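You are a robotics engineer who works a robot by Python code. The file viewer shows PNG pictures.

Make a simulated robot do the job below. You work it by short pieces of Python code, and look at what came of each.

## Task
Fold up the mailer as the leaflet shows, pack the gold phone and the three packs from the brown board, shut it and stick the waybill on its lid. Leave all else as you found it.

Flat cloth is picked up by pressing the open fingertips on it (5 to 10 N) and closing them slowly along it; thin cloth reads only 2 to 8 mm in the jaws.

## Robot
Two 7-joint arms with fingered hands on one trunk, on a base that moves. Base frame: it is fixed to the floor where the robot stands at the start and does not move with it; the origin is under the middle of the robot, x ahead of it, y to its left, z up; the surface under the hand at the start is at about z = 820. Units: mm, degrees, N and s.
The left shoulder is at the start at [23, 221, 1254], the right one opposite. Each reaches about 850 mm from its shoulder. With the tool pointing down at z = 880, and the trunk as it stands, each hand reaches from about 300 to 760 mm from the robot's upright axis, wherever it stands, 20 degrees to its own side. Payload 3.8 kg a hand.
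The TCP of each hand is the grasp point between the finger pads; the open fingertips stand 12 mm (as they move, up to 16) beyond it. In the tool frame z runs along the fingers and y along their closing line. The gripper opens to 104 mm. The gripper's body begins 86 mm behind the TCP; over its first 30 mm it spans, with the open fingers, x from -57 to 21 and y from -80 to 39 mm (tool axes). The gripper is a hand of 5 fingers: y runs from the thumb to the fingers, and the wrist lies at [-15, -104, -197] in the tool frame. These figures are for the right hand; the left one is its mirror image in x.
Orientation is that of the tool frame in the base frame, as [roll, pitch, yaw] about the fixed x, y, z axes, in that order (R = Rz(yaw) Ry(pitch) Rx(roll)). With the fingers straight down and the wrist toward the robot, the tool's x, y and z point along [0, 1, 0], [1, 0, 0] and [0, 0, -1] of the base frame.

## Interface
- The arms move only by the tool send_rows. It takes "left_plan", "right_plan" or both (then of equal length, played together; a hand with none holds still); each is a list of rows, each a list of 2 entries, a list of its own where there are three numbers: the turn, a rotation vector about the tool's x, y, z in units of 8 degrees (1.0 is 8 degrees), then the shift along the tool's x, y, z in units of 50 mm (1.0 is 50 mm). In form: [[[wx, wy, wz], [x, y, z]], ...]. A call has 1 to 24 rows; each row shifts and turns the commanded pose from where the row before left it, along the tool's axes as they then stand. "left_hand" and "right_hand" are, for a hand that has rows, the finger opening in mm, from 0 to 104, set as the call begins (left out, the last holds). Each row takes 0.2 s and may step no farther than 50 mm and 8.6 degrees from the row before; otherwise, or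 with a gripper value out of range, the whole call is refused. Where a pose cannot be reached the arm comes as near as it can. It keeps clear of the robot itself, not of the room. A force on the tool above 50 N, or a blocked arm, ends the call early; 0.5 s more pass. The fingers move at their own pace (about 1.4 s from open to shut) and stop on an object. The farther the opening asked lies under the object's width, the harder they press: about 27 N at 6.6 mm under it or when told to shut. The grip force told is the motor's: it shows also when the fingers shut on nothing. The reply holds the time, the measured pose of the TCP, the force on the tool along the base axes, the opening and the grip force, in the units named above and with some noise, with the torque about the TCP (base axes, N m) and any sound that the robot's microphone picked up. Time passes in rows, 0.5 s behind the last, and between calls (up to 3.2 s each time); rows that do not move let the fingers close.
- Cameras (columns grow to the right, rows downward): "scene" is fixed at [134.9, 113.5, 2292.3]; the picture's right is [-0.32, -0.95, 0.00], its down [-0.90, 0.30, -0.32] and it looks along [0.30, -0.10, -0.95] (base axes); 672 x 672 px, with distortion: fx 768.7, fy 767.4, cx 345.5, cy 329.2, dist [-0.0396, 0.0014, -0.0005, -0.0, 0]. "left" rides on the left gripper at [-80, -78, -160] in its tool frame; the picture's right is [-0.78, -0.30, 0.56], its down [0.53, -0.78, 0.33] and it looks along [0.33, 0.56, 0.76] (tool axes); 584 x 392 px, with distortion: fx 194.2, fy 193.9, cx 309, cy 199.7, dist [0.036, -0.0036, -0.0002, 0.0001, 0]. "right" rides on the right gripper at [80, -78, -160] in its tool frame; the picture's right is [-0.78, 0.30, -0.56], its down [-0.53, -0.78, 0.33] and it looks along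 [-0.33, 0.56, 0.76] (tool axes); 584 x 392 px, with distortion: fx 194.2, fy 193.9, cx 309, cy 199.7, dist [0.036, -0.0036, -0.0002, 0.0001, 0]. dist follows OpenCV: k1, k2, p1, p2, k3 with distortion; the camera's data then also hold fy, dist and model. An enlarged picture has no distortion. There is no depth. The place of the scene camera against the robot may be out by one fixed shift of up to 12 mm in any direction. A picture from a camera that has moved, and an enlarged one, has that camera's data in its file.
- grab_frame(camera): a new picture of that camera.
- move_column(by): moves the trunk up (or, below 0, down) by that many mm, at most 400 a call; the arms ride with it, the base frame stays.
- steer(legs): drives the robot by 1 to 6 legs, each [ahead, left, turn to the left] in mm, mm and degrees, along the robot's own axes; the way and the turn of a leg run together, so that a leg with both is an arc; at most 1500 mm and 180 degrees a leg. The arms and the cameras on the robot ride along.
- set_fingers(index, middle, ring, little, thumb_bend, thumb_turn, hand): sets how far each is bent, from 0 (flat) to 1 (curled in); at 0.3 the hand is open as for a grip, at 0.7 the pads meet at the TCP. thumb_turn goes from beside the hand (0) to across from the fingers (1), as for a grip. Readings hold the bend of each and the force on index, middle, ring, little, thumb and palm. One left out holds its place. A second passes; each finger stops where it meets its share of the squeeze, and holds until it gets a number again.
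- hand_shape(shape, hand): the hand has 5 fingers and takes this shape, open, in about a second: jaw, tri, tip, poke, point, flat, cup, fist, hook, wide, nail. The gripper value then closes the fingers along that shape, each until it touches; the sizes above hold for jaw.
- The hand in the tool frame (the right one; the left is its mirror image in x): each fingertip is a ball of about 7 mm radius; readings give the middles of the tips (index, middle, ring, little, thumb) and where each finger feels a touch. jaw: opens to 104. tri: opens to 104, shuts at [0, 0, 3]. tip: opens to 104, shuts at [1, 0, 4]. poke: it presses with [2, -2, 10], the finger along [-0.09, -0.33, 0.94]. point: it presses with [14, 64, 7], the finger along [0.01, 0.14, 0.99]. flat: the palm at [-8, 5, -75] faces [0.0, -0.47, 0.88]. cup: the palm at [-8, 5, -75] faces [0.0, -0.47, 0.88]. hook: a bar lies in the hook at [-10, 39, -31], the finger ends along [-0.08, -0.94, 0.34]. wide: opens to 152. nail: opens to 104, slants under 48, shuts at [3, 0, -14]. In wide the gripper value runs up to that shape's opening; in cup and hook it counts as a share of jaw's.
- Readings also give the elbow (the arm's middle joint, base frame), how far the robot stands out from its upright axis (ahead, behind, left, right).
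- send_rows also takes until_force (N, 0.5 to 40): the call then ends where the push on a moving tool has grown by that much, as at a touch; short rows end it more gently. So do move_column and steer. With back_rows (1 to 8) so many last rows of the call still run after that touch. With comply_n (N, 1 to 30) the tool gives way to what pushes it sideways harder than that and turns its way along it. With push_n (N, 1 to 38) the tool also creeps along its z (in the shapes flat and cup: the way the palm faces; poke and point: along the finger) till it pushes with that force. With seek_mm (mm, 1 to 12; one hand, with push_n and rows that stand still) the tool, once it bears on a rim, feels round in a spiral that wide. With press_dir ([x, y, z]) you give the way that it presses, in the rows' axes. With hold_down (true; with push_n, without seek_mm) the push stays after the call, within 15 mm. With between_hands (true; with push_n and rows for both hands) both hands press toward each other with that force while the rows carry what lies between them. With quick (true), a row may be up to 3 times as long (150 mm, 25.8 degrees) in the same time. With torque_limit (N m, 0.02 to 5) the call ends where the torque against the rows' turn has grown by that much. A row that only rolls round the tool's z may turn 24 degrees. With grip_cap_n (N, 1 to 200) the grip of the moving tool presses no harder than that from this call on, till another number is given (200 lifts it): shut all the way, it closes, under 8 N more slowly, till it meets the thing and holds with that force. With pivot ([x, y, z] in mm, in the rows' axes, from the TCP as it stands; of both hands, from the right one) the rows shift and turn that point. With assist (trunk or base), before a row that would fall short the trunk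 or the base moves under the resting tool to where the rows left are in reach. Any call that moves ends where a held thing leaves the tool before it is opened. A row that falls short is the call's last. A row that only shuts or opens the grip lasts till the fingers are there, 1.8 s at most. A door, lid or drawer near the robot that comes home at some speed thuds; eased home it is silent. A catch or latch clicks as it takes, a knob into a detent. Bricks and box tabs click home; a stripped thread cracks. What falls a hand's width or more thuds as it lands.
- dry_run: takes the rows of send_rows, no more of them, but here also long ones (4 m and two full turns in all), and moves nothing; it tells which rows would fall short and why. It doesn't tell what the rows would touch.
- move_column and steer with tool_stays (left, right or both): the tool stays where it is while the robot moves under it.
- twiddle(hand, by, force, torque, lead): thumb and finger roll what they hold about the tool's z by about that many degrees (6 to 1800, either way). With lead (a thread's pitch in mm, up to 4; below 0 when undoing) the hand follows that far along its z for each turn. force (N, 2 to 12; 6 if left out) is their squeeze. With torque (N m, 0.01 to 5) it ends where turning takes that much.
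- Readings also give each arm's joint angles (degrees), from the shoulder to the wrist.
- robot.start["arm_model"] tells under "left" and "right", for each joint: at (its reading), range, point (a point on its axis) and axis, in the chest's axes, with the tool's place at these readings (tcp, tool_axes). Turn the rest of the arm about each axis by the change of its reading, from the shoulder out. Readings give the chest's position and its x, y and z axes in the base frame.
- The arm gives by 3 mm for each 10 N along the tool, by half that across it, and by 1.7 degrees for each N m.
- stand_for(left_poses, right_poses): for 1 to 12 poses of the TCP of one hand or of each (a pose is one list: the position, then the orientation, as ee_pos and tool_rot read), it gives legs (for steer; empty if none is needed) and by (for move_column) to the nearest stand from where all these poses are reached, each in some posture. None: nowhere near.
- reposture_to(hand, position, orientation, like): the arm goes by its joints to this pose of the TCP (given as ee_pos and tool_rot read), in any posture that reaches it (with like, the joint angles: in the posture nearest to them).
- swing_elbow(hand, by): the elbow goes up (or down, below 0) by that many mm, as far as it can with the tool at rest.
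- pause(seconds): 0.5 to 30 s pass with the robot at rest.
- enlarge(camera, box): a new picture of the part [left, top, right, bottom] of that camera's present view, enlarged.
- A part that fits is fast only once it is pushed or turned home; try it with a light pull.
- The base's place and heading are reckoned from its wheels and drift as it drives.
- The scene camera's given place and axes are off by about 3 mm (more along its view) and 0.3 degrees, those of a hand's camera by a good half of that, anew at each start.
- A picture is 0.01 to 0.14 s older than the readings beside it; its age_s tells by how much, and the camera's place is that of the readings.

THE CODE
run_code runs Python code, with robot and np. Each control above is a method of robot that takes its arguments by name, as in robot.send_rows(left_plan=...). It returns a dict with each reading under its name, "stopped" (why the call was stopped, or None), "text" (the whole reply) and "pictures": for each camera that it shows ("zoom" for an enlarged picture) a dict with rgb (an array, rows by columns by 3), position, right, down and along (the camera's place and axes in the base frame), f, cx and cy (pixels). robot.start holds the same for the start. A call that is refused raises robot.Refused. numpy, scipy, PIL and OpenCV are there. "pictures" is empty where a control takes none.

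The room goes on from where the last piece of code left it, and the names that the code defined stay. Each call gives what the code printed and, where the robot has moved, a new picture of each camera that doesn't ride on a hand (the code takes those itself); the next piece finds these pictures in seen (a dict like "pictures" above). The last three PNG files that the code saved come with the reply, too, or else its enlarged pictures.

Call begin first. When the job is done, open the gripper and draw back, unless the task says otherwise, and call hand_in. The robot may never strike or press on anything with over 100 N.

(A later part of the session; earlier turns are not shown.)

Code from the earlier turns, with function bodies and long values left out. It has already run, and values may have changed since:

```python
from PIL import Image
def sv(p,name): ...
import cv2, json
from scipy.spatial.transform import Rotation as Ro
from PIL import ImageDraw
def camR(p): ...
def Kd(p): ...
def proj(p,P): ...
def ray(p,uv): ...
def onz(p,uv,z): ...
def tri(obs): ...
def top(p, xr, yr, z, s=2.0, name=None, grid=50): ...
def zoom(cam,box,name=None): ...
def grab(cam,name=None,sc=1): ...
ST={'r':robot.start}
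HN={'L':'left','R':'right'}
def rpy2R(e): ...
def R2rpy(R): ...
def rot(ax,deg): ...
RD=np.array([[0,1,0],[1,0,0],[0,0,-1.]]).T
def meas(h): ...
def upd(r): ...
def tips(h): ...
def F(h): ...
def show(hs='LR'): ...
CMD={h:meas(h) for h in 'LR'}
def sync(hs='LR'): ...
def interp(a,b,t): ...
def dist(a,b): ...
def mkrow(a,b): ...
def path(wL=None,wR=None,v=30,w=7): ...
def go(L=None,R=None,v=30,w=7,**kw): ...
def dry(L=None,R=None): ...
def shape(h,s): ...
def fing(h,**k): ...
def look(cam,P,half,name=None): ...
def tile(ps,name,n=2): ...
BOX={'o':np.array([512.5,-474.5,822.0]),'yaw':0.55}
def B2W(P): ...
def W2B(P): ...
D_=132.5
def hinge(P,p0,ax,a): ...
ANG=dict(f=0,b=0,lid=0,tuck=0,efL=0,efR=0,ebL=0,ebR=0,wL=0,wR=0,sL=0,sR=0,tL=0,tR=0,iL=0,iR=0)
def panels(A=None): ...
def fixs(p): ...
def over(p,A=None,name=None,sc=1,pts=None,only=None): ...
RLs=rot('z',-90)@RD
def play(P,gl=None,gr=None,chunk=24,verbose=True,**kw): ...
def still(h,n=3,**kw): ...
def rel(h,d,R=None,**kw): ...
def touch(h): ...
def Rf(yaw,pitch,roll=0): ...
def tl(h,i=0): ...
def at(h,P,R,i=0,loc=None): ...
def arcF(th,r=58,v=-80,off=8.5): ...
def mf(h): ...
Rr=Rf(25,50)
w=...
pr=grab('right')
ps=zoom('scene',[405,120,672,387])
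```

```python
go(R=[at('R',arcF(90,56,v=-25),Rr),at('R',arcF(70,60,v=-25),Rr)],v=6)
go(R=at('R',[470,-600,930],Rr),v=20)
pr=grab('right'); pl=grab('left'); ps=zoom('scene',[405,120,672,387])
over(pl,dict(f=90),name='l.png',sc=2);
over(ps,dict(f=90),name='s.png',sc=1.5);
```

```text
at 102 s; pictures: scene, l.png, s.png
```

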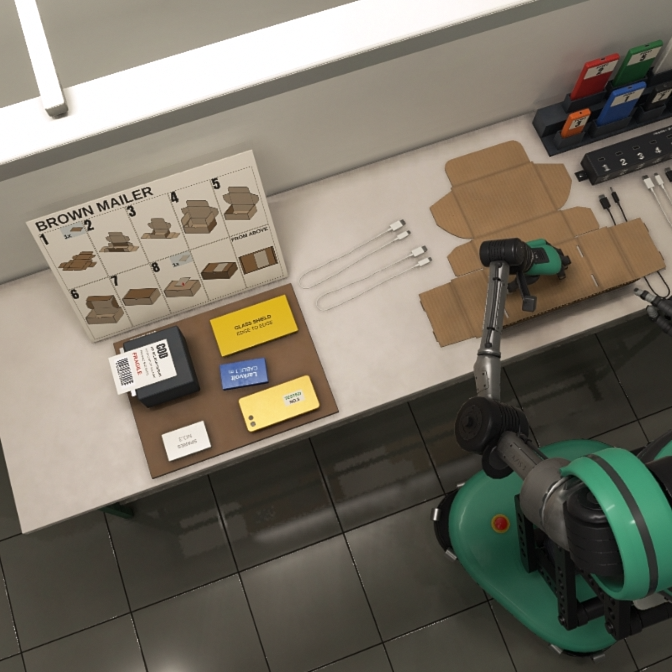

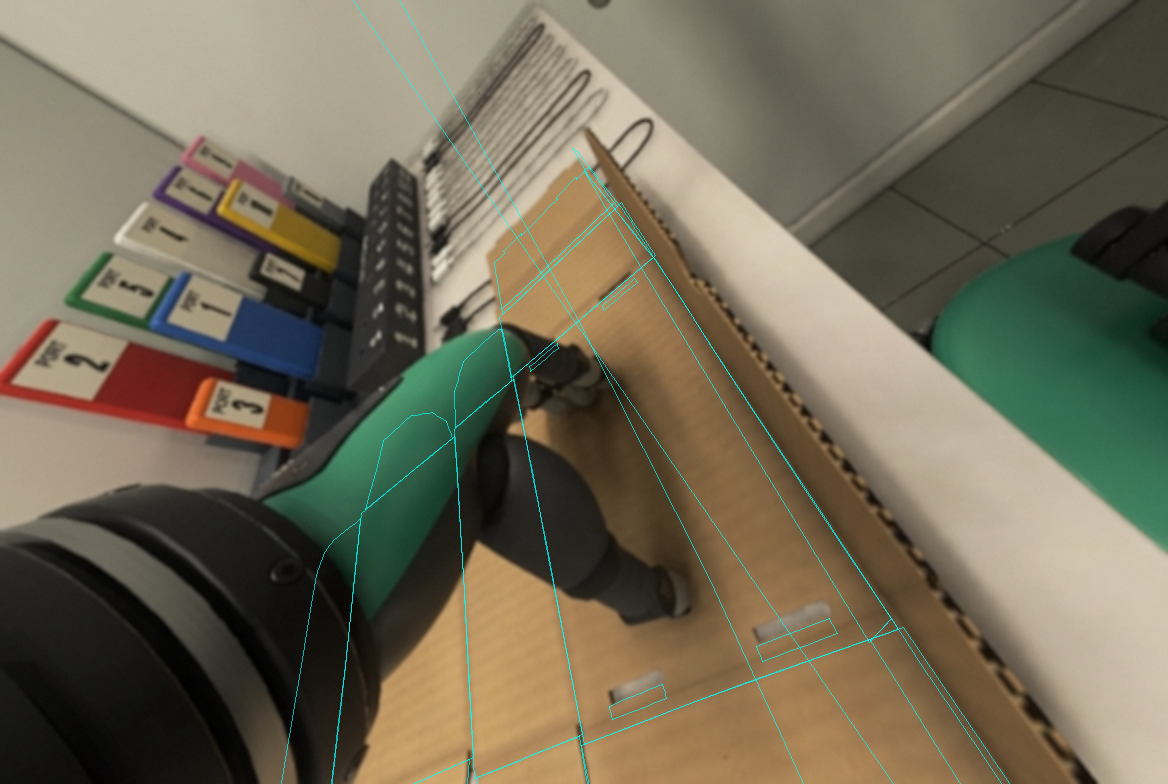

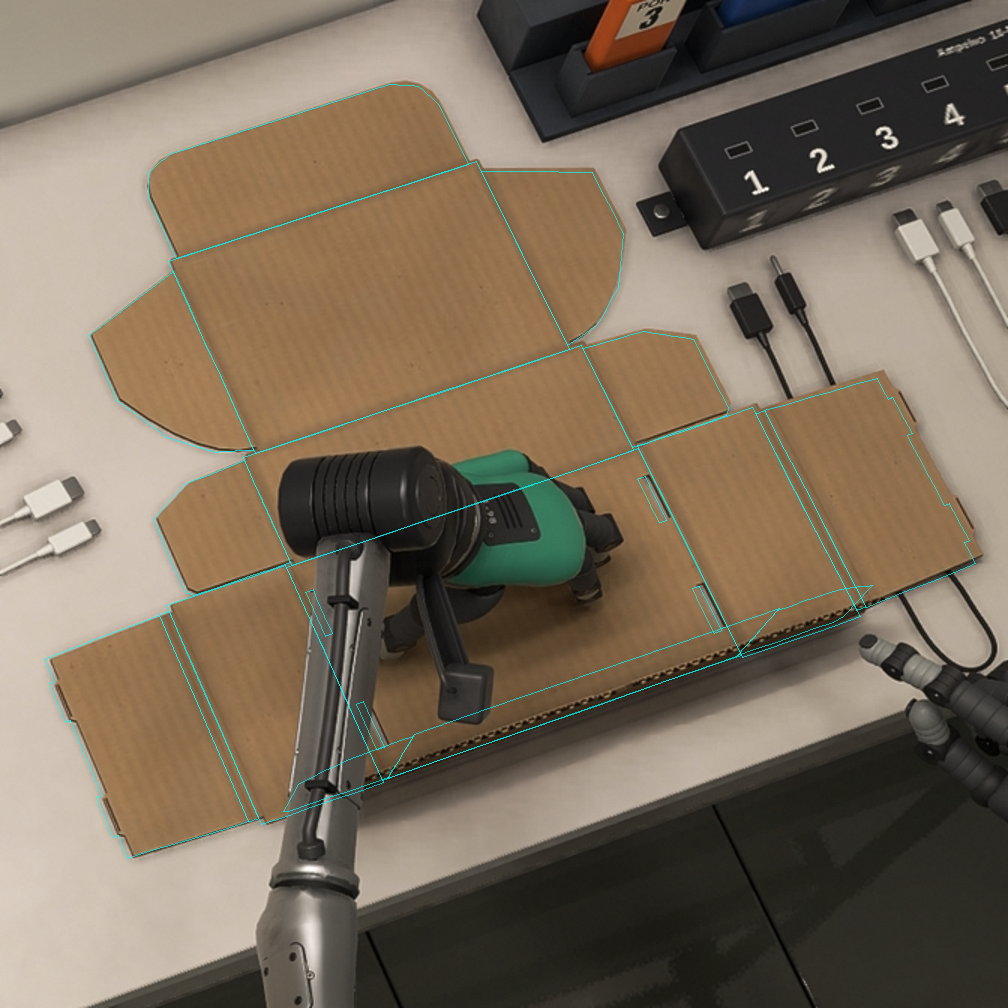

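```python
Rr=Rf(25,45)
go(R=[at('R',arcF(60,70,v=-25),Rr),at('R',arcF(75,56,v=-25),Rr)],v=20)
go(R=[at('R',arcF(t,56,v=-25),Rr) for t in (90,100,110,118,124)],v=6); still('R',4); print(mf('R'),ST['r']['right_finger forces'],W2B(tips('R')[0]),touch('R')); show()
ps=zoom('scene',[450,200,672,387]); a=over(ps,dict(f=124))
go(R=[at('R',arcF(t,58,v=-25),Rr) for t in (110,90,70)],v=8)
go(R=at('R',[470,-600,930],Rr),v=20)
pl=grab('left'); ps=zoom('scene',[450,200,672,387])
over(pl,dict(f=90),name='l.png',sc=2);
b=over(ps,dict(f=90)); tile([a,b],'s.png')
```

```text
[-3.9 -0.4 -0.5] [5.0, 0.0, 0.1, 0.0, 0.0, 0.0] [ 22.2 -27.1  49.3] [[9.9, 68.7, 4.8], None, None, None, None]
L p [ 579.8 -455.2  832.2] rpy [178.5  -0.5  -0.1] F [ 1.2  0.9 21.9] gap 92.5 ff [0.0, 12.8, 0.1, 0.1, 9.0, 0.0] q [41, 12, -39, 65, 66, -74, -67]
R p [ 502.6 -532.3  827.6] rpy [134.7   0.2 115.4] F [-3.7 -0.6 -1.7] gap 96.1 ff [5.0, 0.0, 0.1, 0.0, 0.0, 0.0] q [50, 47, -110, 105, -65, -57, 127]
at 114 s; pictures: scene, l.png, s.png
```

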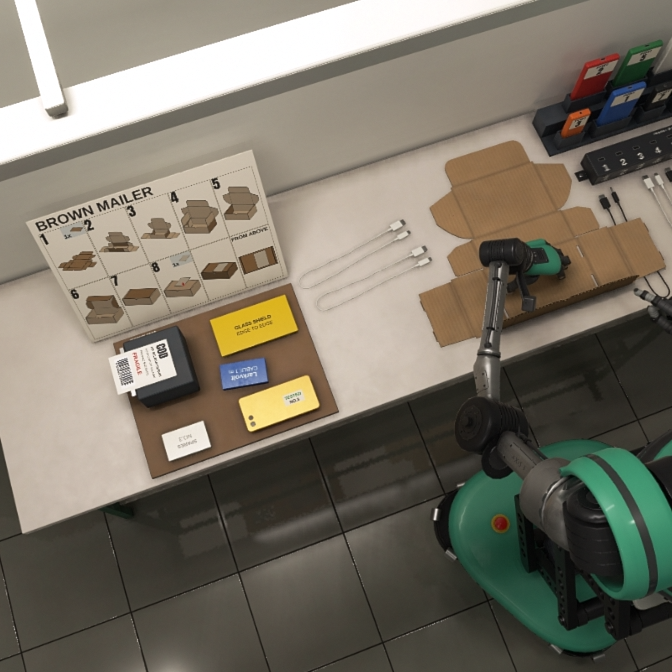

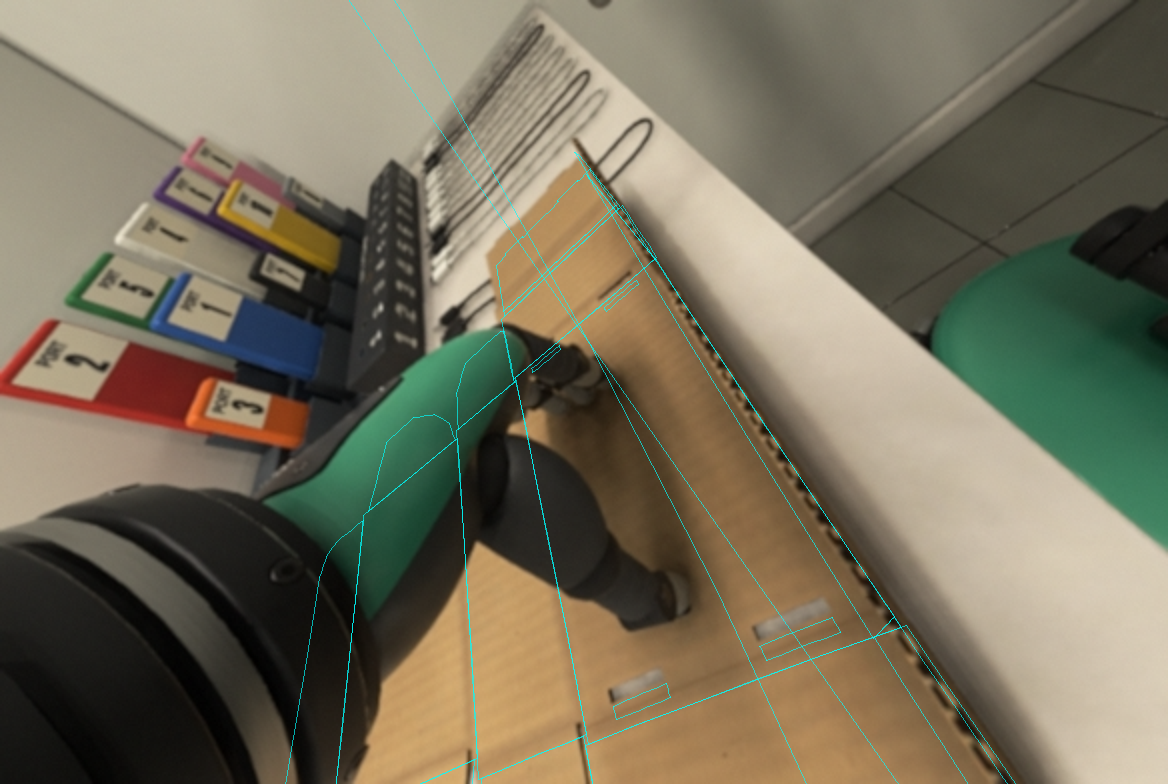

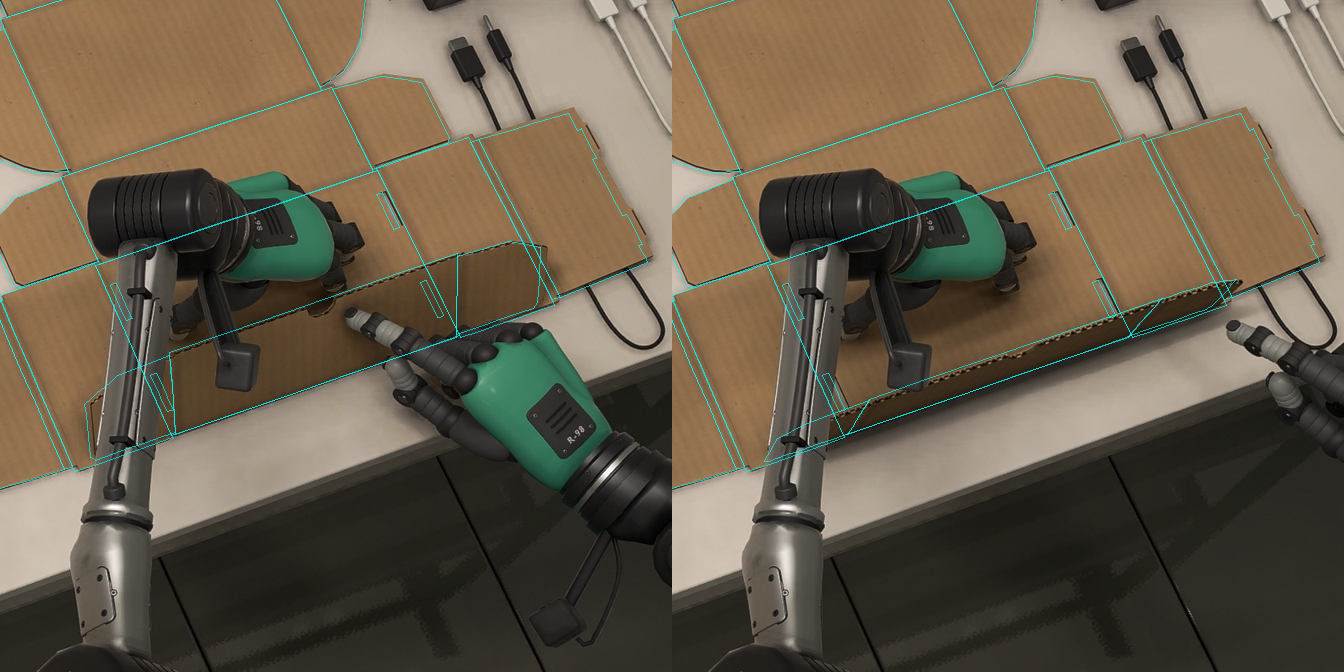

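```python
ANG['f']=90
sync('L'); rel('L',[0,0,110],v=25)
go(L=([560,-350,980],rot('x',-40)@RLs),R=([490,-600,960],RD),v=30)
def toolview(p,h,xpl,name=None,s=2.2,yr=(-170,130),zr=(-260,30)):
    P,R=meas(h)
    Y=np.arange(yr[0],yr[1],1/s); Z=np.arange(zr[0],zr[1],1/s)
    ZZ,YY=np.meshgrid(Z,Y,indexing='ij')
    W=P+np.c_[np.full(ZZ.size,xpl),YY.ravel(),ZZ.ravel()]@R.T
    uv=proj(p,W).astype(np.float32)
    im=cv2.remap(np.asarray(p['rgb']).astype(np.uint8),uv[:,0].reshape(ZZ.shape),uv[:,1].reshape(ZZ.shape),cv2.INTER_CUBIC)
    I=Image.fromarray(im); D=ImageDraw.Draw(I,'RGBA')
    for y in range(-160,yr[1],20): D.line([((y-yr[0])*s,0),((y-yr[0])*s,I.height)],fill=(0,0,255,60)); D.text(((y-yr[0])*s+1,1),str(y),fill=(255,255,0,255))
    for z in range(-240,zr[1],20): D.line([(0,(z-zr[0])*s),(I.width,(z-zr[0])*s)],fill=(0,0,255,60)); D.text((1,(z-zr[0])*s),str(z),fill=(255,255,0,255))
    for t in ST['r'][HN[h]+'_fingertips']:
        u,v=(t[1]-yr[0])*s,(t[2]-zr[0])*s; D.ellipse([u-2,v-2,u+2,v+2],fill=(255,0,0,255))
    return np.array(I)
ims=[]
for s,g in [('point',None),('poke',None),('jaw',104),('jaw',0),('nail',40),('flat',None)]:
    shape('R',s)
    still('R',6,**({'gr':g} if g is not None else {}))
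    print(s,ST['r']['right_fingertips'])
    p=look('left',CMD['R'][0]+[-20,0,90],190)
    ims.append(toolview(p,'R',6))
print(p['position'],meas('R')[0])
tile(ims[:2],'a.png'); tile(ims[2:4],'b.png'); tile(ims[4:],'c.png')
```

```text
!! off {'L': array([12.4,  1.5])}
point [[13.0, 63.0, -0.4], [-8.4, -7.1, -58.3], [-24.5, -9.1, -63.1], [-37.0, -9.5, -65.6], [17.6, 30.6, -27.0]]
poke [[1.9, -1.2, 3.0], [-8.7, -3.6, -47.2], [-25.3, -6.7, -55.6], [-37.2, -8.1, -60.8], [5.2, -3.2, -41.0]]
jaw [[5.9, 58.4, 2.5], [-11.0, 57.5, 4.6], [-27.6, 58.9, 0.5], [-42.1, 56.7, -19.3], [0.3, -59.5, 2.2]]
jaw [[6.1, 2.9, 3.6], [-10.5, 2.3, 3.5], [-26.8, 3.6, -0.1], [-42.8, 6.3, -11.7], [-1.0, -2.4, 0.8]]
nail [[0.3, 26.6, -14.5], [-9.6, -4.0, -46.3], [-24.7, -7.0, -55.1], [-37.2, -8.6, -60.7], [0.1, -28.2, -14.7]]
flat [[12.2, 95.8, -24.9], [-11.0, 106.3, -19.3], [-32.1, 97.9, -23.3], [-56.3, 75.0, -36.3], [39.5, 57.3, -47.3]]
[ 477.1 -188.3 1051.8] [ 490.5 -600.1  961.1]
at 139 s; pictures: scene, a.png, b.png, c.png
```

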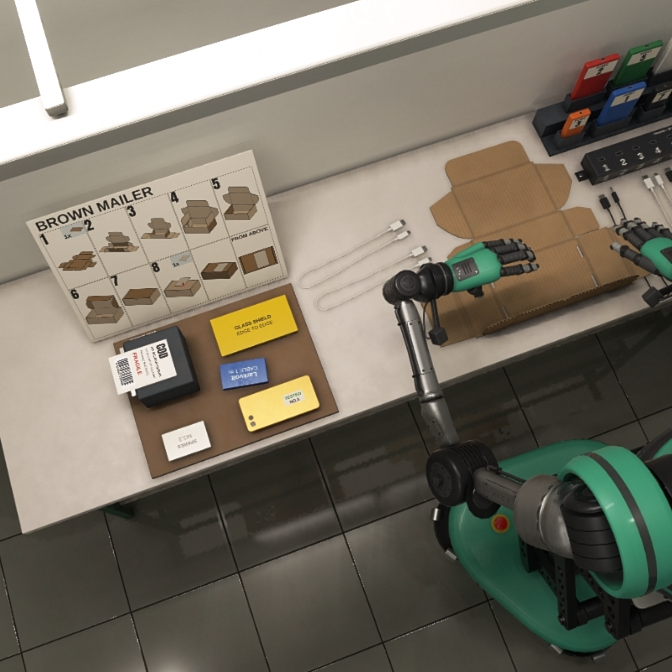

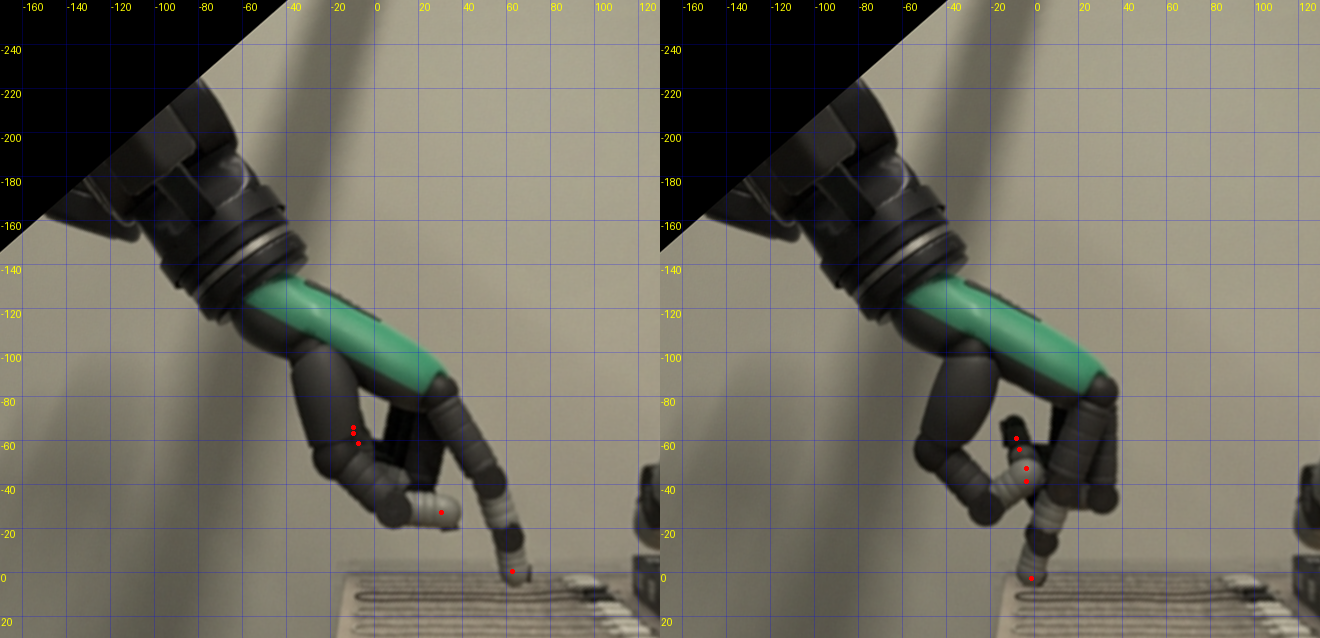

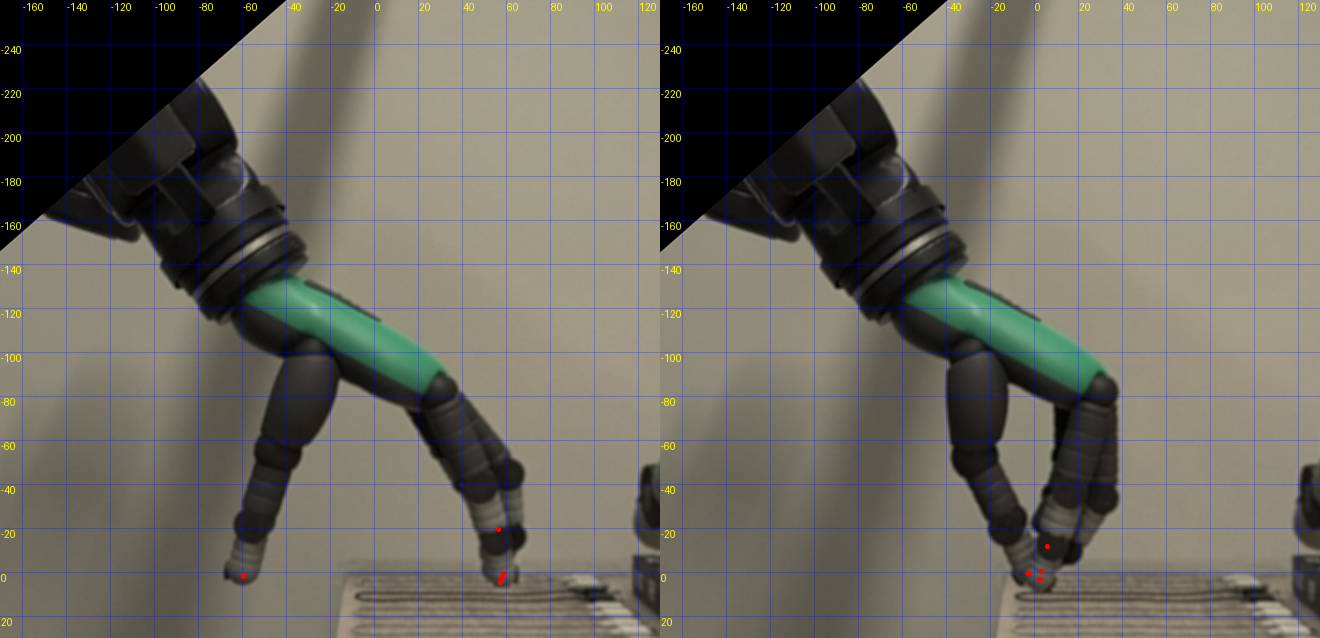

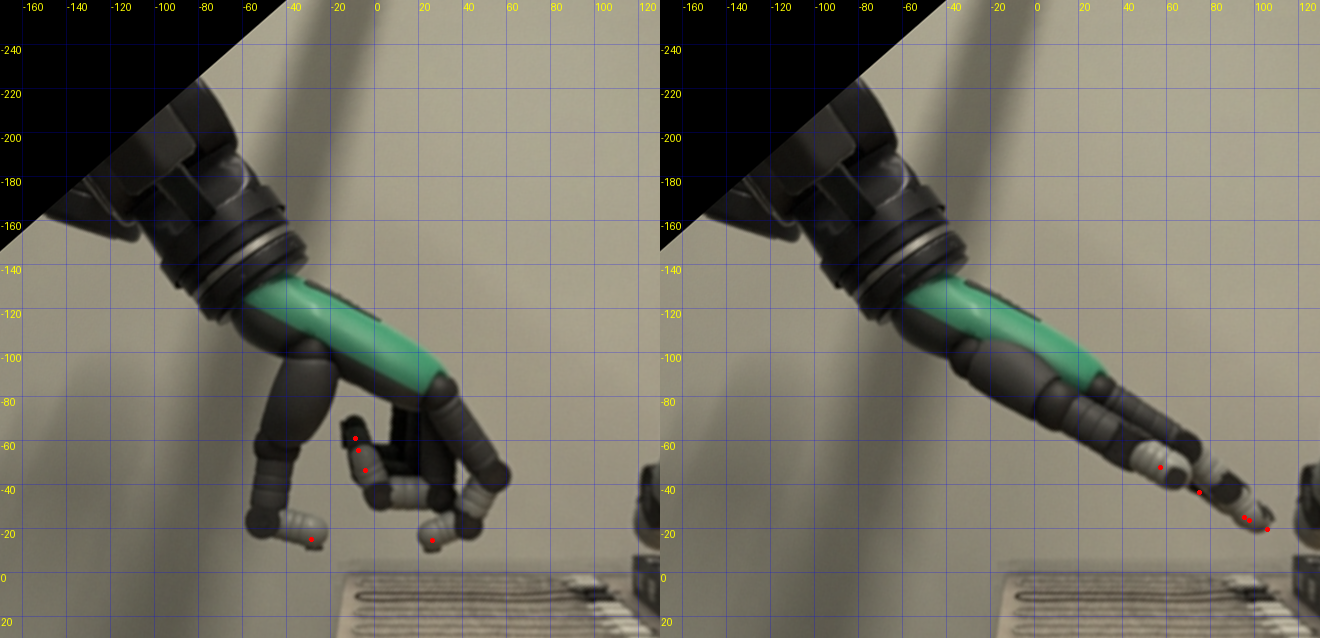

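```python
from scipy.optimize import brentq, least_squares
MCP=np.array([[8,30,-83],[-11,32,-82],[-28,28,-84],[-45,22,-87],[5,-27,-92.]])
LEN=[(47,26,17),(47,28,17),(45,26,17),(36,20,15),(42,33,23)]
def chain(i,tip):
    b=MCP[i]; L=LEN[i]; d=tip-b; n=np.linalg.norm(d); e=d/n
    side=np.cross([1,0,0],e) if i<4 else np.cross([-1,0,0],e)   # toward the pad side
    side=side/np.linalg.norm(side)
    k=0.75 if i<4 else 1.3
    def pts(a):
        an=np.array([0,a,a+k*a]); return np.cumsum(np.c_[np.cos(an),np.sin(an)]*np.array(L)[:,None],0)
    f=lambda a: np.linalg.norm(pts(a)[-1])-n
    a=0 if f(0)<=0 else (brentq(f,0,1.9) if f(1.9)<0 else 1.9)
    Q=pts(a); ph=np.arctan2(Q[-1,1],Q[-1,0]); c,s=np.cos(-ph),np.sin(-ph)
    Q=Q@np.array([[c,s],[-s,c]]); Q*=n/np.linalg.norm(Q[-1])
    return np.vstack([b,b+Q[:,:1]*e+Q[:,1:]*side])
def spheres(h,tp=None):
    tp=np.array(ST['r'][HN[h]+'_fingertips'] if tp is None else tp,float).copy()
    if h=='L': tp[:,0]*=-1
    S=[];N=[]
    def cap(a,b,r0,r1,n,nm):
        for t in np.linspace(0,1,n): S.append(list(np.array(a)*(1-t)+np.array(b)*t)+[r0+(r1-r0)*t]); N.append(nm)
    for i,nm in enumerate(['idx','mid','rng','lit','thb']):
        C=chain(i,tp[i])
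        rr=[(9,8.5),(8.5,7.5),(7.5,7.2)] if i<4 else [(16,12),(10,9),(8.5,7.5)]
        for j in range(3): cap(C[j],C[j+1],*rr[j],[7,5,4][j],nm+str(j))
    for x in (-40,-25,-10,3): cap([x*0.8-3,-45,-118],[x,20,-89],15,12,6,'palm')
    cap([-15,-104,-197],[-15,-64,-143],40,34,4,'wrist')
    cap([85,-84,-168],[85,-84,-168],24,24,1,'cam'); cap([15,-85,-170],[80,-90,-175],12,12,5,'stalk')
    S=np.array(S)
    if h=='L': S[:,0]*=-1
    return S,N
def wsph(SN,pose):
    S,N=SN; return np.c_[pose[0]+S[:,:3]@pose[1].T,S[:,3]],N
def dpoly(P,X):
    n=np.cross(X[1]-X[0],X[-1]-X[0]); n/=np.linalg.norm(n)
    e1=(X[1]-X[0])/np.linalg.norm(X[1]-X[0]); e2=np.cross(n,e1)
    q=np.c_[(P-X[0])@e1,(P-X[0])@e2]; dz=(P-X[0])@n; V=np.c_[(X-X[0])@e1,(X-X[0])@e2]
    ins=np.zeros(len(P),bool); dm=np.full(len(P),1e9)
    for i in range(len(V)):
        a,b=V[i],V[(i+1)%len(V)]; ab=b-a
        t=np.clip((q-a)@ab/(ab@ab),0,1); dm=np.minimum(dm,np.linalg.norm(q-a-t[:,None]*ab,axis=1))
        if abs(ab[1])>1e-9: ins^=((a[1]>q[:,1])!=(b[1]>q[:,1]))&(q[:,0]<a[0]+(q[:,1]-a[1])*ab[0]/ab[1])
    return np.hypot(np.where(ins,0,dm),dz)
OBS={'table':([452,-1200,780],[960,600,819.5]),'hub':([752,-1200,820],[812,-635,865]),'rack':([845,-1200,820],[960,-602,990]),'wall':([950,-1200,820],[1100,600,1800]),
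     'plugW':([688,-274,820],[810,-205,829]),'plugB':([695,-1200,820],[745,-660,829]),'leaf':([745,15,820],[950,470,1050])}
def dbox(P,lo,hi):
    d=np.maximum(np.array(lo)-P,P-np.array(hi)); return np.linalg.norm(np.maximum(d,0),axis=1)+np.minimum(d.max(1),0)
def clear(h,pose,A=None,SN=None,T=None,other=None,lim=12,skip=()):
    W,N=wsph(SN or spheres(h),pose); out={}
    for k,X in panels(A).items():
        if k[0]=='k' or k in skip: continue
        X=B2W(T(X) if T else X); d=dpoly(W[:,:3],X)-W[:,3]-1; i=d.argmin(); out[k]=(round(d[i],1),N[i])
    for k,(lo,hi) in OBS.items():
        if k in skip: continue
        d=dbox(W[:,:3],lo,hi)-W[:,3]; i=d.argmin(); out[k]=(round(d[i],1),N[i])
    if other is not None:
        W2,N2=other; d=np.linalg.norm(W[:,None,:3]-W2[None,:,:3],axis=2)-W[:,None,3]-W2[None,:,3]
        i,j=np.unravel_index(d.argmin(),d.shape); out['other']=(round(d[i,j],1),N[i]+'-'+N2[j])
    return ' '.join(f'{k}:{v[0]}({v[1]})' for k,v in sorted(out.items(),key=lambda kv:kv[1][0]) if v[0]<lim)
for i in range(5): print(chain(i,np.array([[13.0, 63.0, -0.4], [-8.4, -7.1, -58.3], [-24.5, -9.1, -63.1], [-37.0, -9.5, -65.6], [17.6, 30.6, -27.0]][i])).round(0).tolist())
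shape('R','jaw')
go(L=([480,-300,1000],RLs),R=([440,-640,1000],RD))
r=upd(robot.steer(legs=[[95,0,0]])); sync(); print(r['stopped'],r['robot x, y, heading'],r['chest position'])
r=upd(robot.move_column(by=-50)); sync(); print(r['stopped'],r['chest position'],r['chest axes']); show()
over(grab('left'),name='l.png',sc=2); over(grab('right'),name='r.png',sc=2);
```

```text
[[8.0, 30.0, -83.0], [11.0, 53.0, -42.0], [12.0, 61.0, -17.0], [13.0, 63.0, -0.0]]
[[-11.0, 32.0, -82.0], [-9.0, 23.0, -36.0], [-8.0, -4.0, -42.0], [-8.0, -7.0, -58.0]]
[[-28.0, 28.0, -84.0], [-26.0, 18.0, -40.0], [-24.0, -7.0, -46.0], [-24.0, -9.0, -63.0]]
[[-45.0, 22.0, -87.0], [-40.0, 17.0, -52.0], [-37.0, -3.0, -52.0], [-37.0, -9.0, -66.0]]
[[5.0, -27.0, -92.0], [10.0, -16.0, -52.0], [15.0, 8.0, -29.0], [18.0, 31.0, -27.0]]
  >> right hand out of reach, approached as far as the arm can: row 6 (row 6: joint 4 at its end (1 is at the shoulder); short by 7.0 mm and 0.0 degrees)
None [170.3, -465.2, -0.3] [157.8, -466.5, 1255.7]
None [167.1, -466.8, 1204.8] [[0.9963, 0.0003, -0.0859], [-0.0003, 1.0, 0.0], [0.0859, 0.0, 0.9963]]
L p [ 574.5 -301.1  953. ] rpy [-180.     0.     0.1] F [-0.1  1.1 -0.1] gap 98.8 ff [0.0, 0.0, 0.0, 0.2, 0.0, 0.1] q [31, 46, -21, 114, 87, -91, -48]
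R p [ 543.  -637.6  933.3] rpy [-177.7   -0.2   89.9] F [-0.4  0.4 -0.1] gap 101.1 ff [0.0, 0.0, 0.0, 0.0, 0.0, 0.0] q [51, 69, -62, 144, 38, -82, 72]
at 145 s; pictures: scene, l.png, r.png
```

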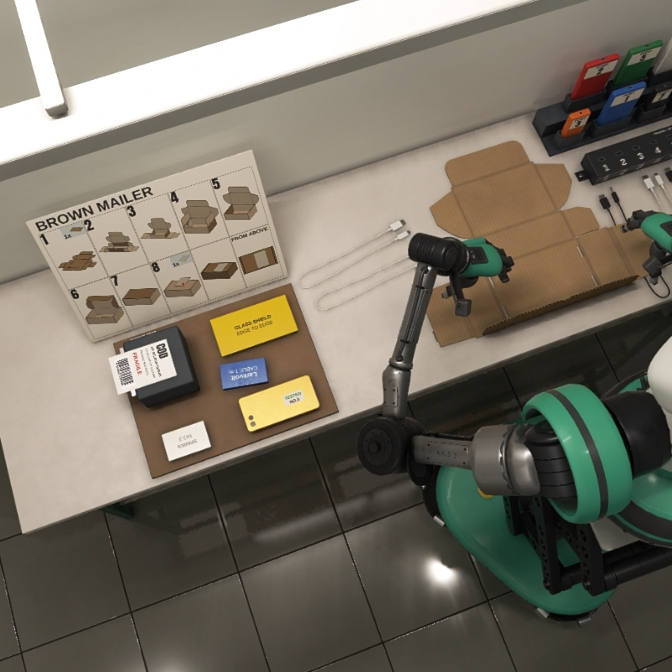

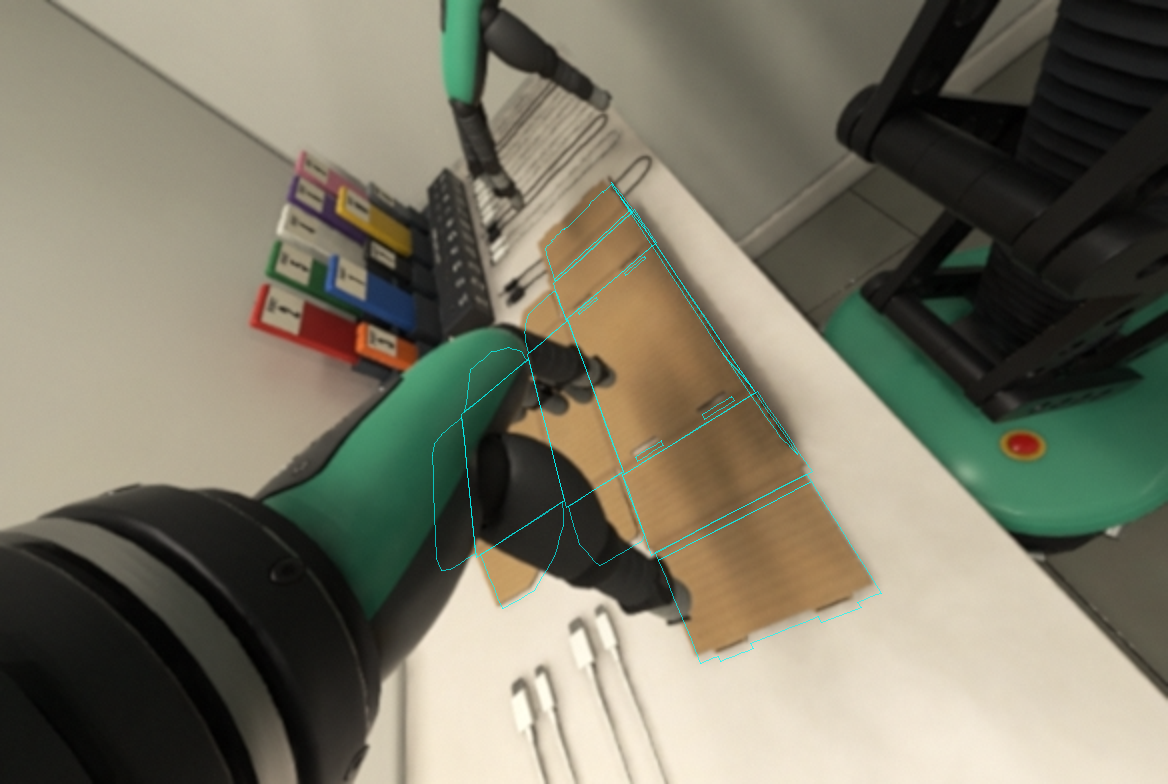

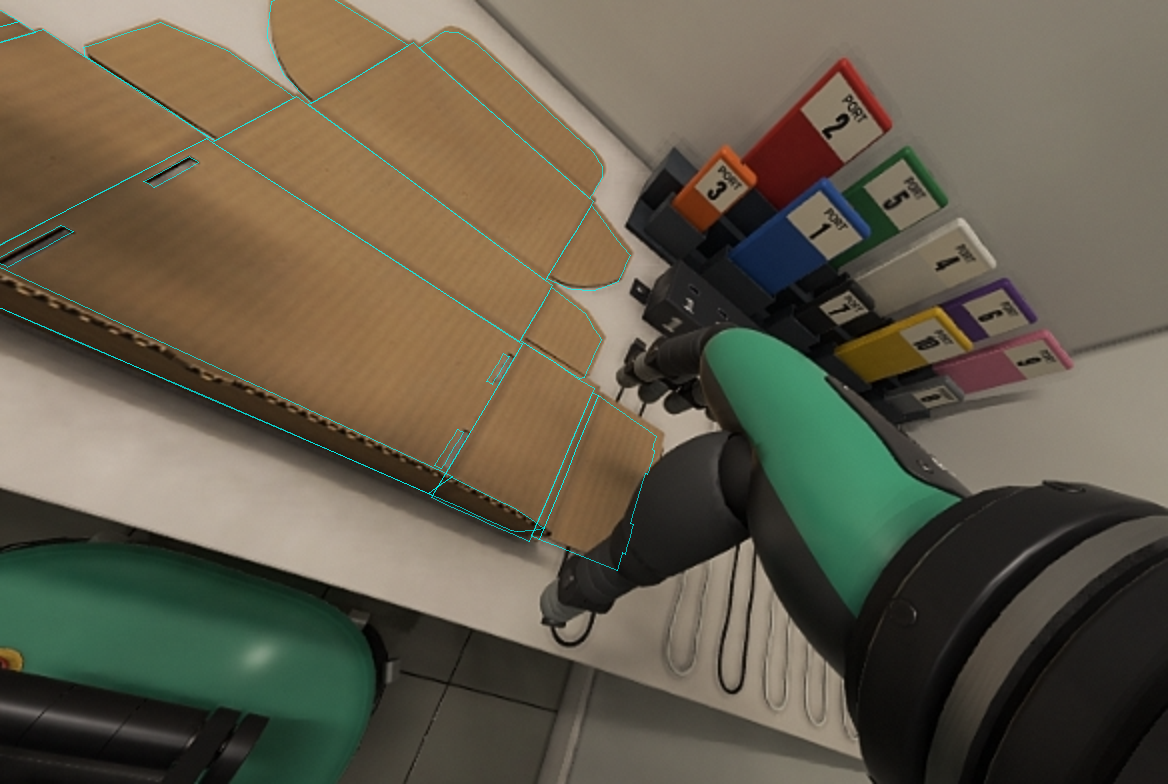

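```python
AM=robot.start['arm_model']
def fk(h,q):
    m=AM[HN[h]]; R=np.eye(3); t=np.zeros(3); pts=[]
    for i in range(7):
        p=np.array(m['point'][i]); pts.append(R@p+t)
        Ri=rot(m['axis'][i],q[i]-m['at'][i]) 
        t=R@(p-Ri@p)+t; R=R@Ri
    C=np.array(ST['r']['chest axes']).T; c=np.array(ST['r']['chest position'])
    return c+C@(R@np.array(m['tcp'])+t), C@R@np.array(m['tool_axes']).T, c+np.array(pts)@C.T
def qnow(h): return np.array(ST['r'][HN[h]+'_joint angles'],float)
def ik(h,pose,q0=None):
    rg=np.array(AM[HN[h]]['range']); q0=np.clip(qnow(h) if q0 is None else np.array(q0,float),rg[:,0]+1,rg[:,1]-1)
    def f(q):
        p,R,_=fk(h,q); m=np.minimum(q-rg[:,0],rg[:,1]-q)
        return np.r_[p-pose[0],np.degrees(Ro.from_matrix(R.T@pose[1]).as_rotvec())*3,0.01*(q-q0),0.06*np.maximum(0,15-m)]
    s=least_squares(f,q0,bounds=(rg[:,0],rg[:,1]),max_nfev=60)
    return s.x,np.linalg.norm(f(s.x)[:6])
def ikp(h,W,q0=None):
    q=qnow(h) if q0 is None else q0
    for w_ in W:
        q,e=ik(h,w_,q); print('   q',np.round(q).astype(int).tolist(),'err %.1f'%e,'elbow',fk(h,q)[2][3].round(0))
    return q
for h in 'LR': print(fk(h,qnow(h))[0],meas(h)[0])
TP={'jaw104':[[5.9,58.4,2.5],[-11,58.5,4.4],[-27.6,59,0.5],[-42.5,56.5,-19.3],[0.3,-59.5,2.2]],
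    'jaw0':[[6.1,7,3.6],[-10.5,7,3.5],[-26.8,8,-0.1],[-42.8,10,-11.7],[-1,-8,2]],
    'poke':[[1.9,-1.2,3.0],[-8.7,-3.6,-47.2],[-25.3,-6.7,-55.6],[-37.2,-8.1,-60.8],[5.2,-3.2,-41.0]],
    'point':[[13.0,63.0,-0.4],[-8.4,-7.1,-58.3],[-24.5,-9.1,-63.1],[-37.0,-9.5,-65.6],[17.6,30.6,-27.0]],
    'nail40':[[0.3,26.6,-14.5],[-9.6,-4.0,-46.3],[-24.7,-7.0,-55.1],[-37.2,-8.6,-60.7],[0.1,-28.2,-14.7]],
    'flat':[[12.2,95.8,-24.9],[-11.0,106.3,-19.3],[-32.1,97.9,-23.3],[-56.3,75.0,-36.3],[39.5,57.3,-47.3]]}
def tp(h,k):
    t=np.array(TP[k],float)
    if h=='L': t[:,0]*=-1
    return t
def SNk(h,k): return spheres(h,tp(h,k))
def RB(): return rot('z',BOX['yaw'])
def about(pose,p0,ax,a):
    R=rot(ax,a); return (p0+R@(pose[0]-p0),R@pose[1])
BOX['o']=np.array([514.,-475.,822.5])
RL=RB()@rot('y',20)@RLs
pL_=at('L',B2W([D_+35,20,7]),RL,loc=tp('L','poke')[0])
ikp('L',[pL_])
gR=(B2W([0,-70,50]),RB()@rot('x',35)@RD)
W=[about(gR,B2W([D_,0,0]),RB()@[0,1,0],a) for a in (0,15,30,45,55)]
ikp('R',W)
for a,w_ in zip((0,15,30,45,55),W):
    T=lambda X: hinge(X,[D_,0,0],[0,1,0],a)
    print(a,'L',clear('L',pL_,dict(b=a),SNk('L','poke'),T,other=wsph(SNk('R','jaw0'),w_),lim=25))
    print(a,'R',clear('R',w_,dict(b=a),SNk('R','jaw0'),T,lim=25))
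```

```text
[ 573.8 -301.6  951.6] [ 574.5 -301.1  953. ]
[ 542.6 -638.2  933.9] [ 543.  -637.6  933.3]
   q [58, 5, -40, 45, 75, -90, -60] err 0.0 elbow [ 454. -237. 1043.]
   q [29, 72, -64, 139, 16, -40, 96] err 0.0 elbow [ 266. -957. 1101.]
   q [42, 68, -60, 135, 53, -51, 81] err 0.0 elbow [ 299. -949. 1103.]
   q [51, 59, -57, 123, 75, -67, 73] err 0.0 elbow [ 341. -925. 1093.]
   q [58, 48, -56, 105, 89, -82, 70] err 0.0 elbow [ 388. -889. 1088.]
   q [63, 40, -57, 90, 94, -90, 68] err 0.0 elbow [ 417. -858. 1089.]
0 L b:-1.2(idx2) table:2.8(idx2)
0 R f:-1.2(idx2) efR:1.8(lit2)
15 L b:-1.2(idx2) table:2.8(idx2)
15 R f:-1.2(idx2) efR:1.8(lit2)
30 L b:-1.2(idx2) table:2.8(idx2)
30 R f:-1.2(idx2) efR:1.8(lit2)
45 L b:-1.2(idx2) table:2.8(idx2)
45 R f:-1.2(mid2) efR:1.8(lit2)
55 L b:-1.2(idx2) table:2.8(idx2)
55 R f:-1.2(idx2) efR:1.8(lit2)
at 145 s; pictures: none, as the robot has not moved
```

```python
shape('L','poke'); shape('R','tip'); still('R',5,gr=50)
print(ST['r']['left_fingertips'],ST['r']['right_fingertips'])
RL=RB()@rot('y',18)@RLs
pL_=at('L',B2W([D_+33,5,7]),RL,loc=tp('L','poke')[0])
Rg=RB()@rot('x',35)@RD
gR=(B2W([0,-65,48]),Rg)
go(L=(pL_[0]+[0,0,25],RL),R=(gR[0]+[0,-40,70],Rg),v=25)
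show()
r=go(L=(pL_[0]+[0,0,-8],RL),v=2.5,until_force=3); print(W2B(tips('L')[0]),touch('L'))
dn=lambda h: [float(x) for x in CMD[h][1].T@np.array([0,0,-1.])]
r=still('L',8,push_n=18,hold_down=True,press_dir=dn('L')); show('L'); print(W2B(tips('L')[0]),touch('L'))
go(R=gR,v=12); show('R'); print(W2B(tips('R')))
over(grab('left'),name='l.png',sc=2); over(grab('right'),name='r.png',sc=2);
```

```text
[[-2.6, -0.9, 2.4], [9.5, -4.3, -47.2], [24.9, -7.0, -54.9], [37.1, -8.3, -61.9], [-6.0, -2.5, -41.1]] [[0.3, 32.1, 4.3], [-8.7, -3.4, -47.1], [-25.8, -6.6, -55.4], [-35.7, -7.5, -62.5], [0.5, -33.3, 3.0]]
  >> right hand out of reach, approached as far as the arm can: row 1 (row 1: joint 4 at its end (1 is at the shoulder); short by 5.0 mm and 2.0 degrees)
  !! off {'L': array([195.1,  15.8]), 'R': array([61.1, 33.8])}
L p [ 587.  -318.1  939.2] rpy [-179.9    2.3    0.1] F [0.4 0.4 1.1] gap 0.0 ff [0.0, 0.0, 0.0, 0.0, 0.0, 0.0] q [35, 42, -25, 109, 84, -92, -47]
R p [ 541.9 -634.5  932.7] rpy [-177.4   -1.3   90. ] F [ 0.   0.2 -0.4] gap 49.5 ff [0.0, 0.1, 0.0, 0.0, 0.1, 0.1] q [51, 70, -62, 144, 39, -81, 72]
  >> stopped in row 10 (left hand): the force on the tool changed by as much as was asked; the commanded pose now lies on the row's line, as far along as the tool got
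[161.    9.8   6.9] [[2.8, 1.1, 9.7], None, None, None, None]
L p [ 677.6 -463.5  833.1] rpy [179.8  16.3   0.8] F [-1.5  0.2 19.6] gap 0.0 ff [19.2, 0.1, 0.0, 0.0, 0.0, 0.0] q [55, 8, -42, 52, 75, -87, -58]
[160.2   8.8   9.4] [[2.6, -1.2, 8.5], None, None, None, None]
R p [ 516.1 -540.9  872.2] rpy [179.7 -34.8  91.4] F [-0.5  0.1  0.4] gap 49.6 ff [0.0, 0.0, 0.1, 0.0, 0.0, 0.0] q [30, 70, -65, 139, 15, -41, 96]
[[  32.7  -63.3   46.5]
 [  -3.1  -99.9   83.4]
 [  -6.3 -118.7   80.4]
 [  -7.2 -130.9   80.6]
 [ -32.7  -63.7   47.4]]
at 174 s; pictures: scene, l.png, r.png
```

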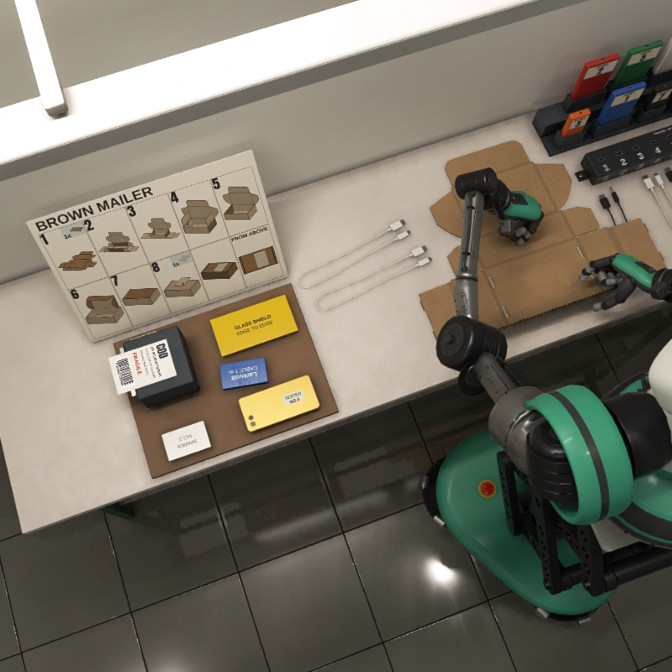

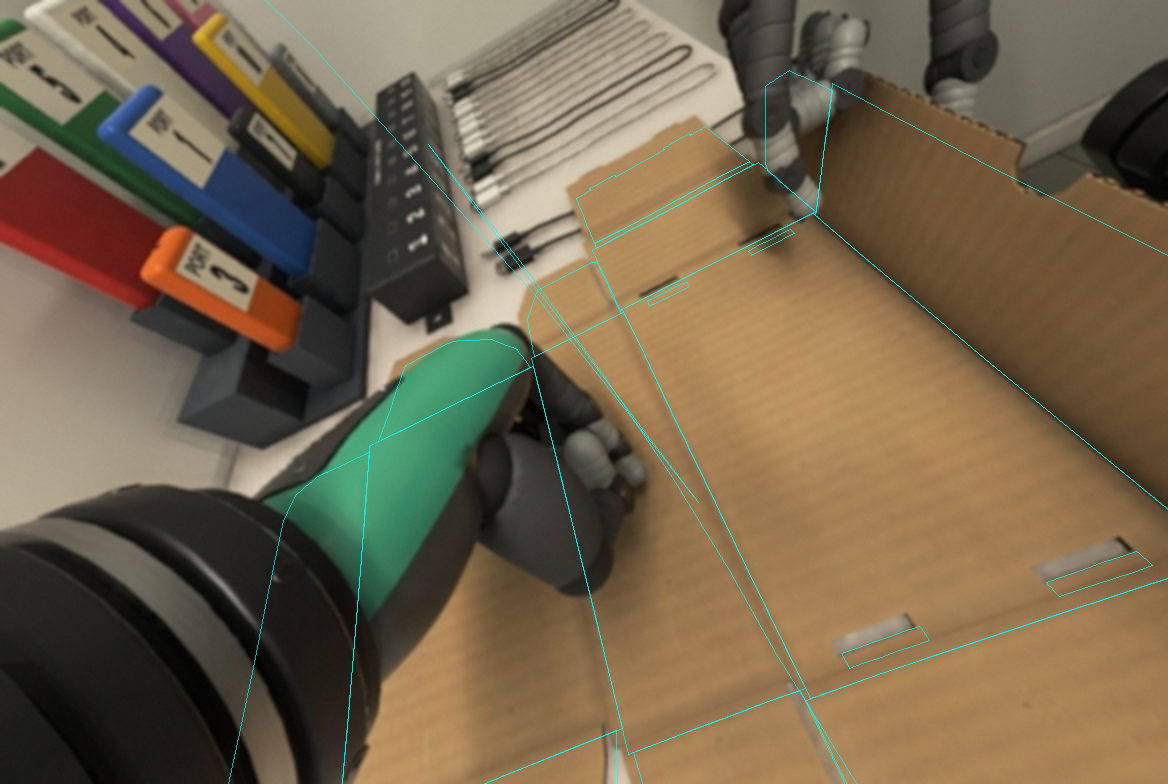

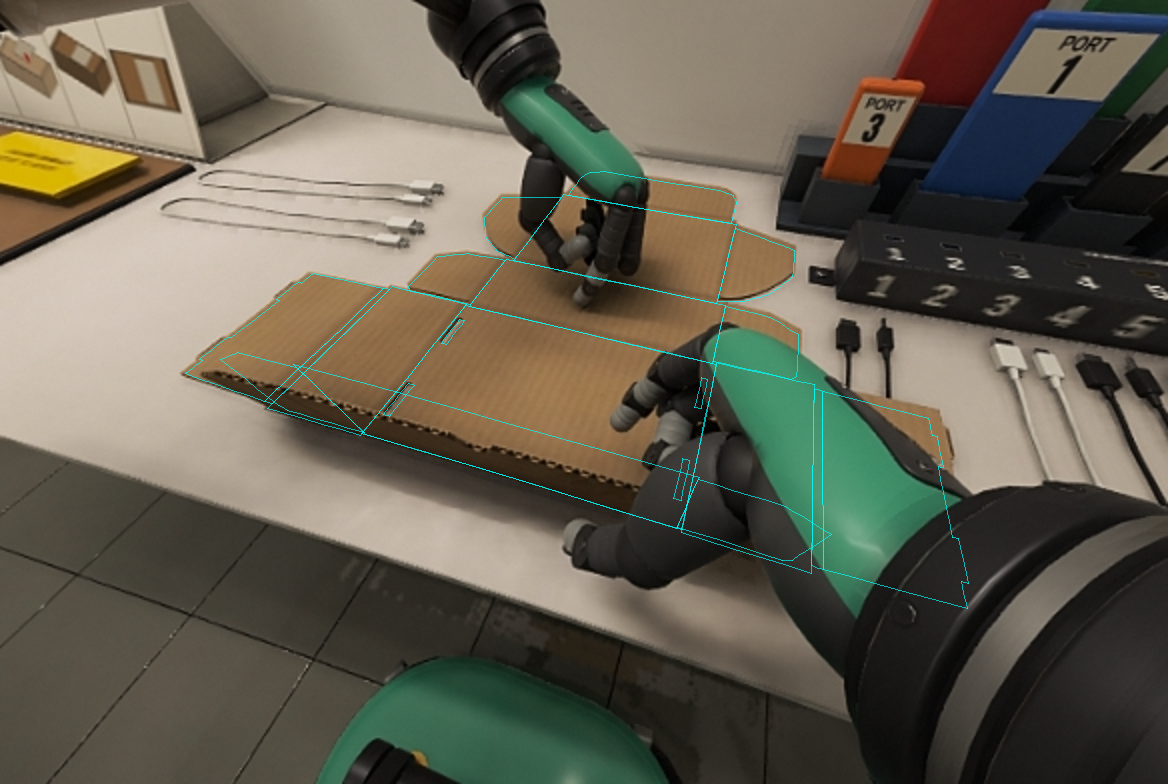

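```python
class Halt(Exception): pass
_go=go
def go(L=None,R=None,v=30,w=7,soft=False,**kw):
    if L is not None and not isinstance(L,list): L=[L]
    if R is not None and not isinstance(R,list): R=[R]
    r=play(path(L,R,v,w),**kw)
    if r['halt'] and not soft and not ('until_force' in kw and 'as was asked' in r['text']) and not ('push_n' in kw and not r['stopped'] and 'short' not in r['text']):
        show(); raise Halt('move halted')
    return r
print(touch('R'),ST['r']['right_finger forces'])
a=look('left',B2W([0,-70,60]),70)
rel('R',[0,0,14],v=7); show('R'); print(touch('R'))
b=look('left',B2W([0,-70,60]),70)
tile([over(a,only=['f']),over(b,only=['f'])],'a.png')
over(grab('right'),dict(f=80),name='r.png',sc=2);
```

```text
[[9.9, 68.7, 4.8], None, None, None, None] [0.0, 0.0, 0.1, 0.0, 0.0, 0.0]
R p [ 516.5 -541.2  885.2] rpy [179.6 -34.7  91.4] F [ 0.  -0.1  0. ] gap 49.6 ff [0.0, 0.1, 0.1, 0.0, 0.0, 0.0] q [31, 72, -64, 141, 17, -42, 96]
[[9.9, 68.7, 4.8], None, None, None, None]
at 175 s; pictures: scene, a.png, r.png
```

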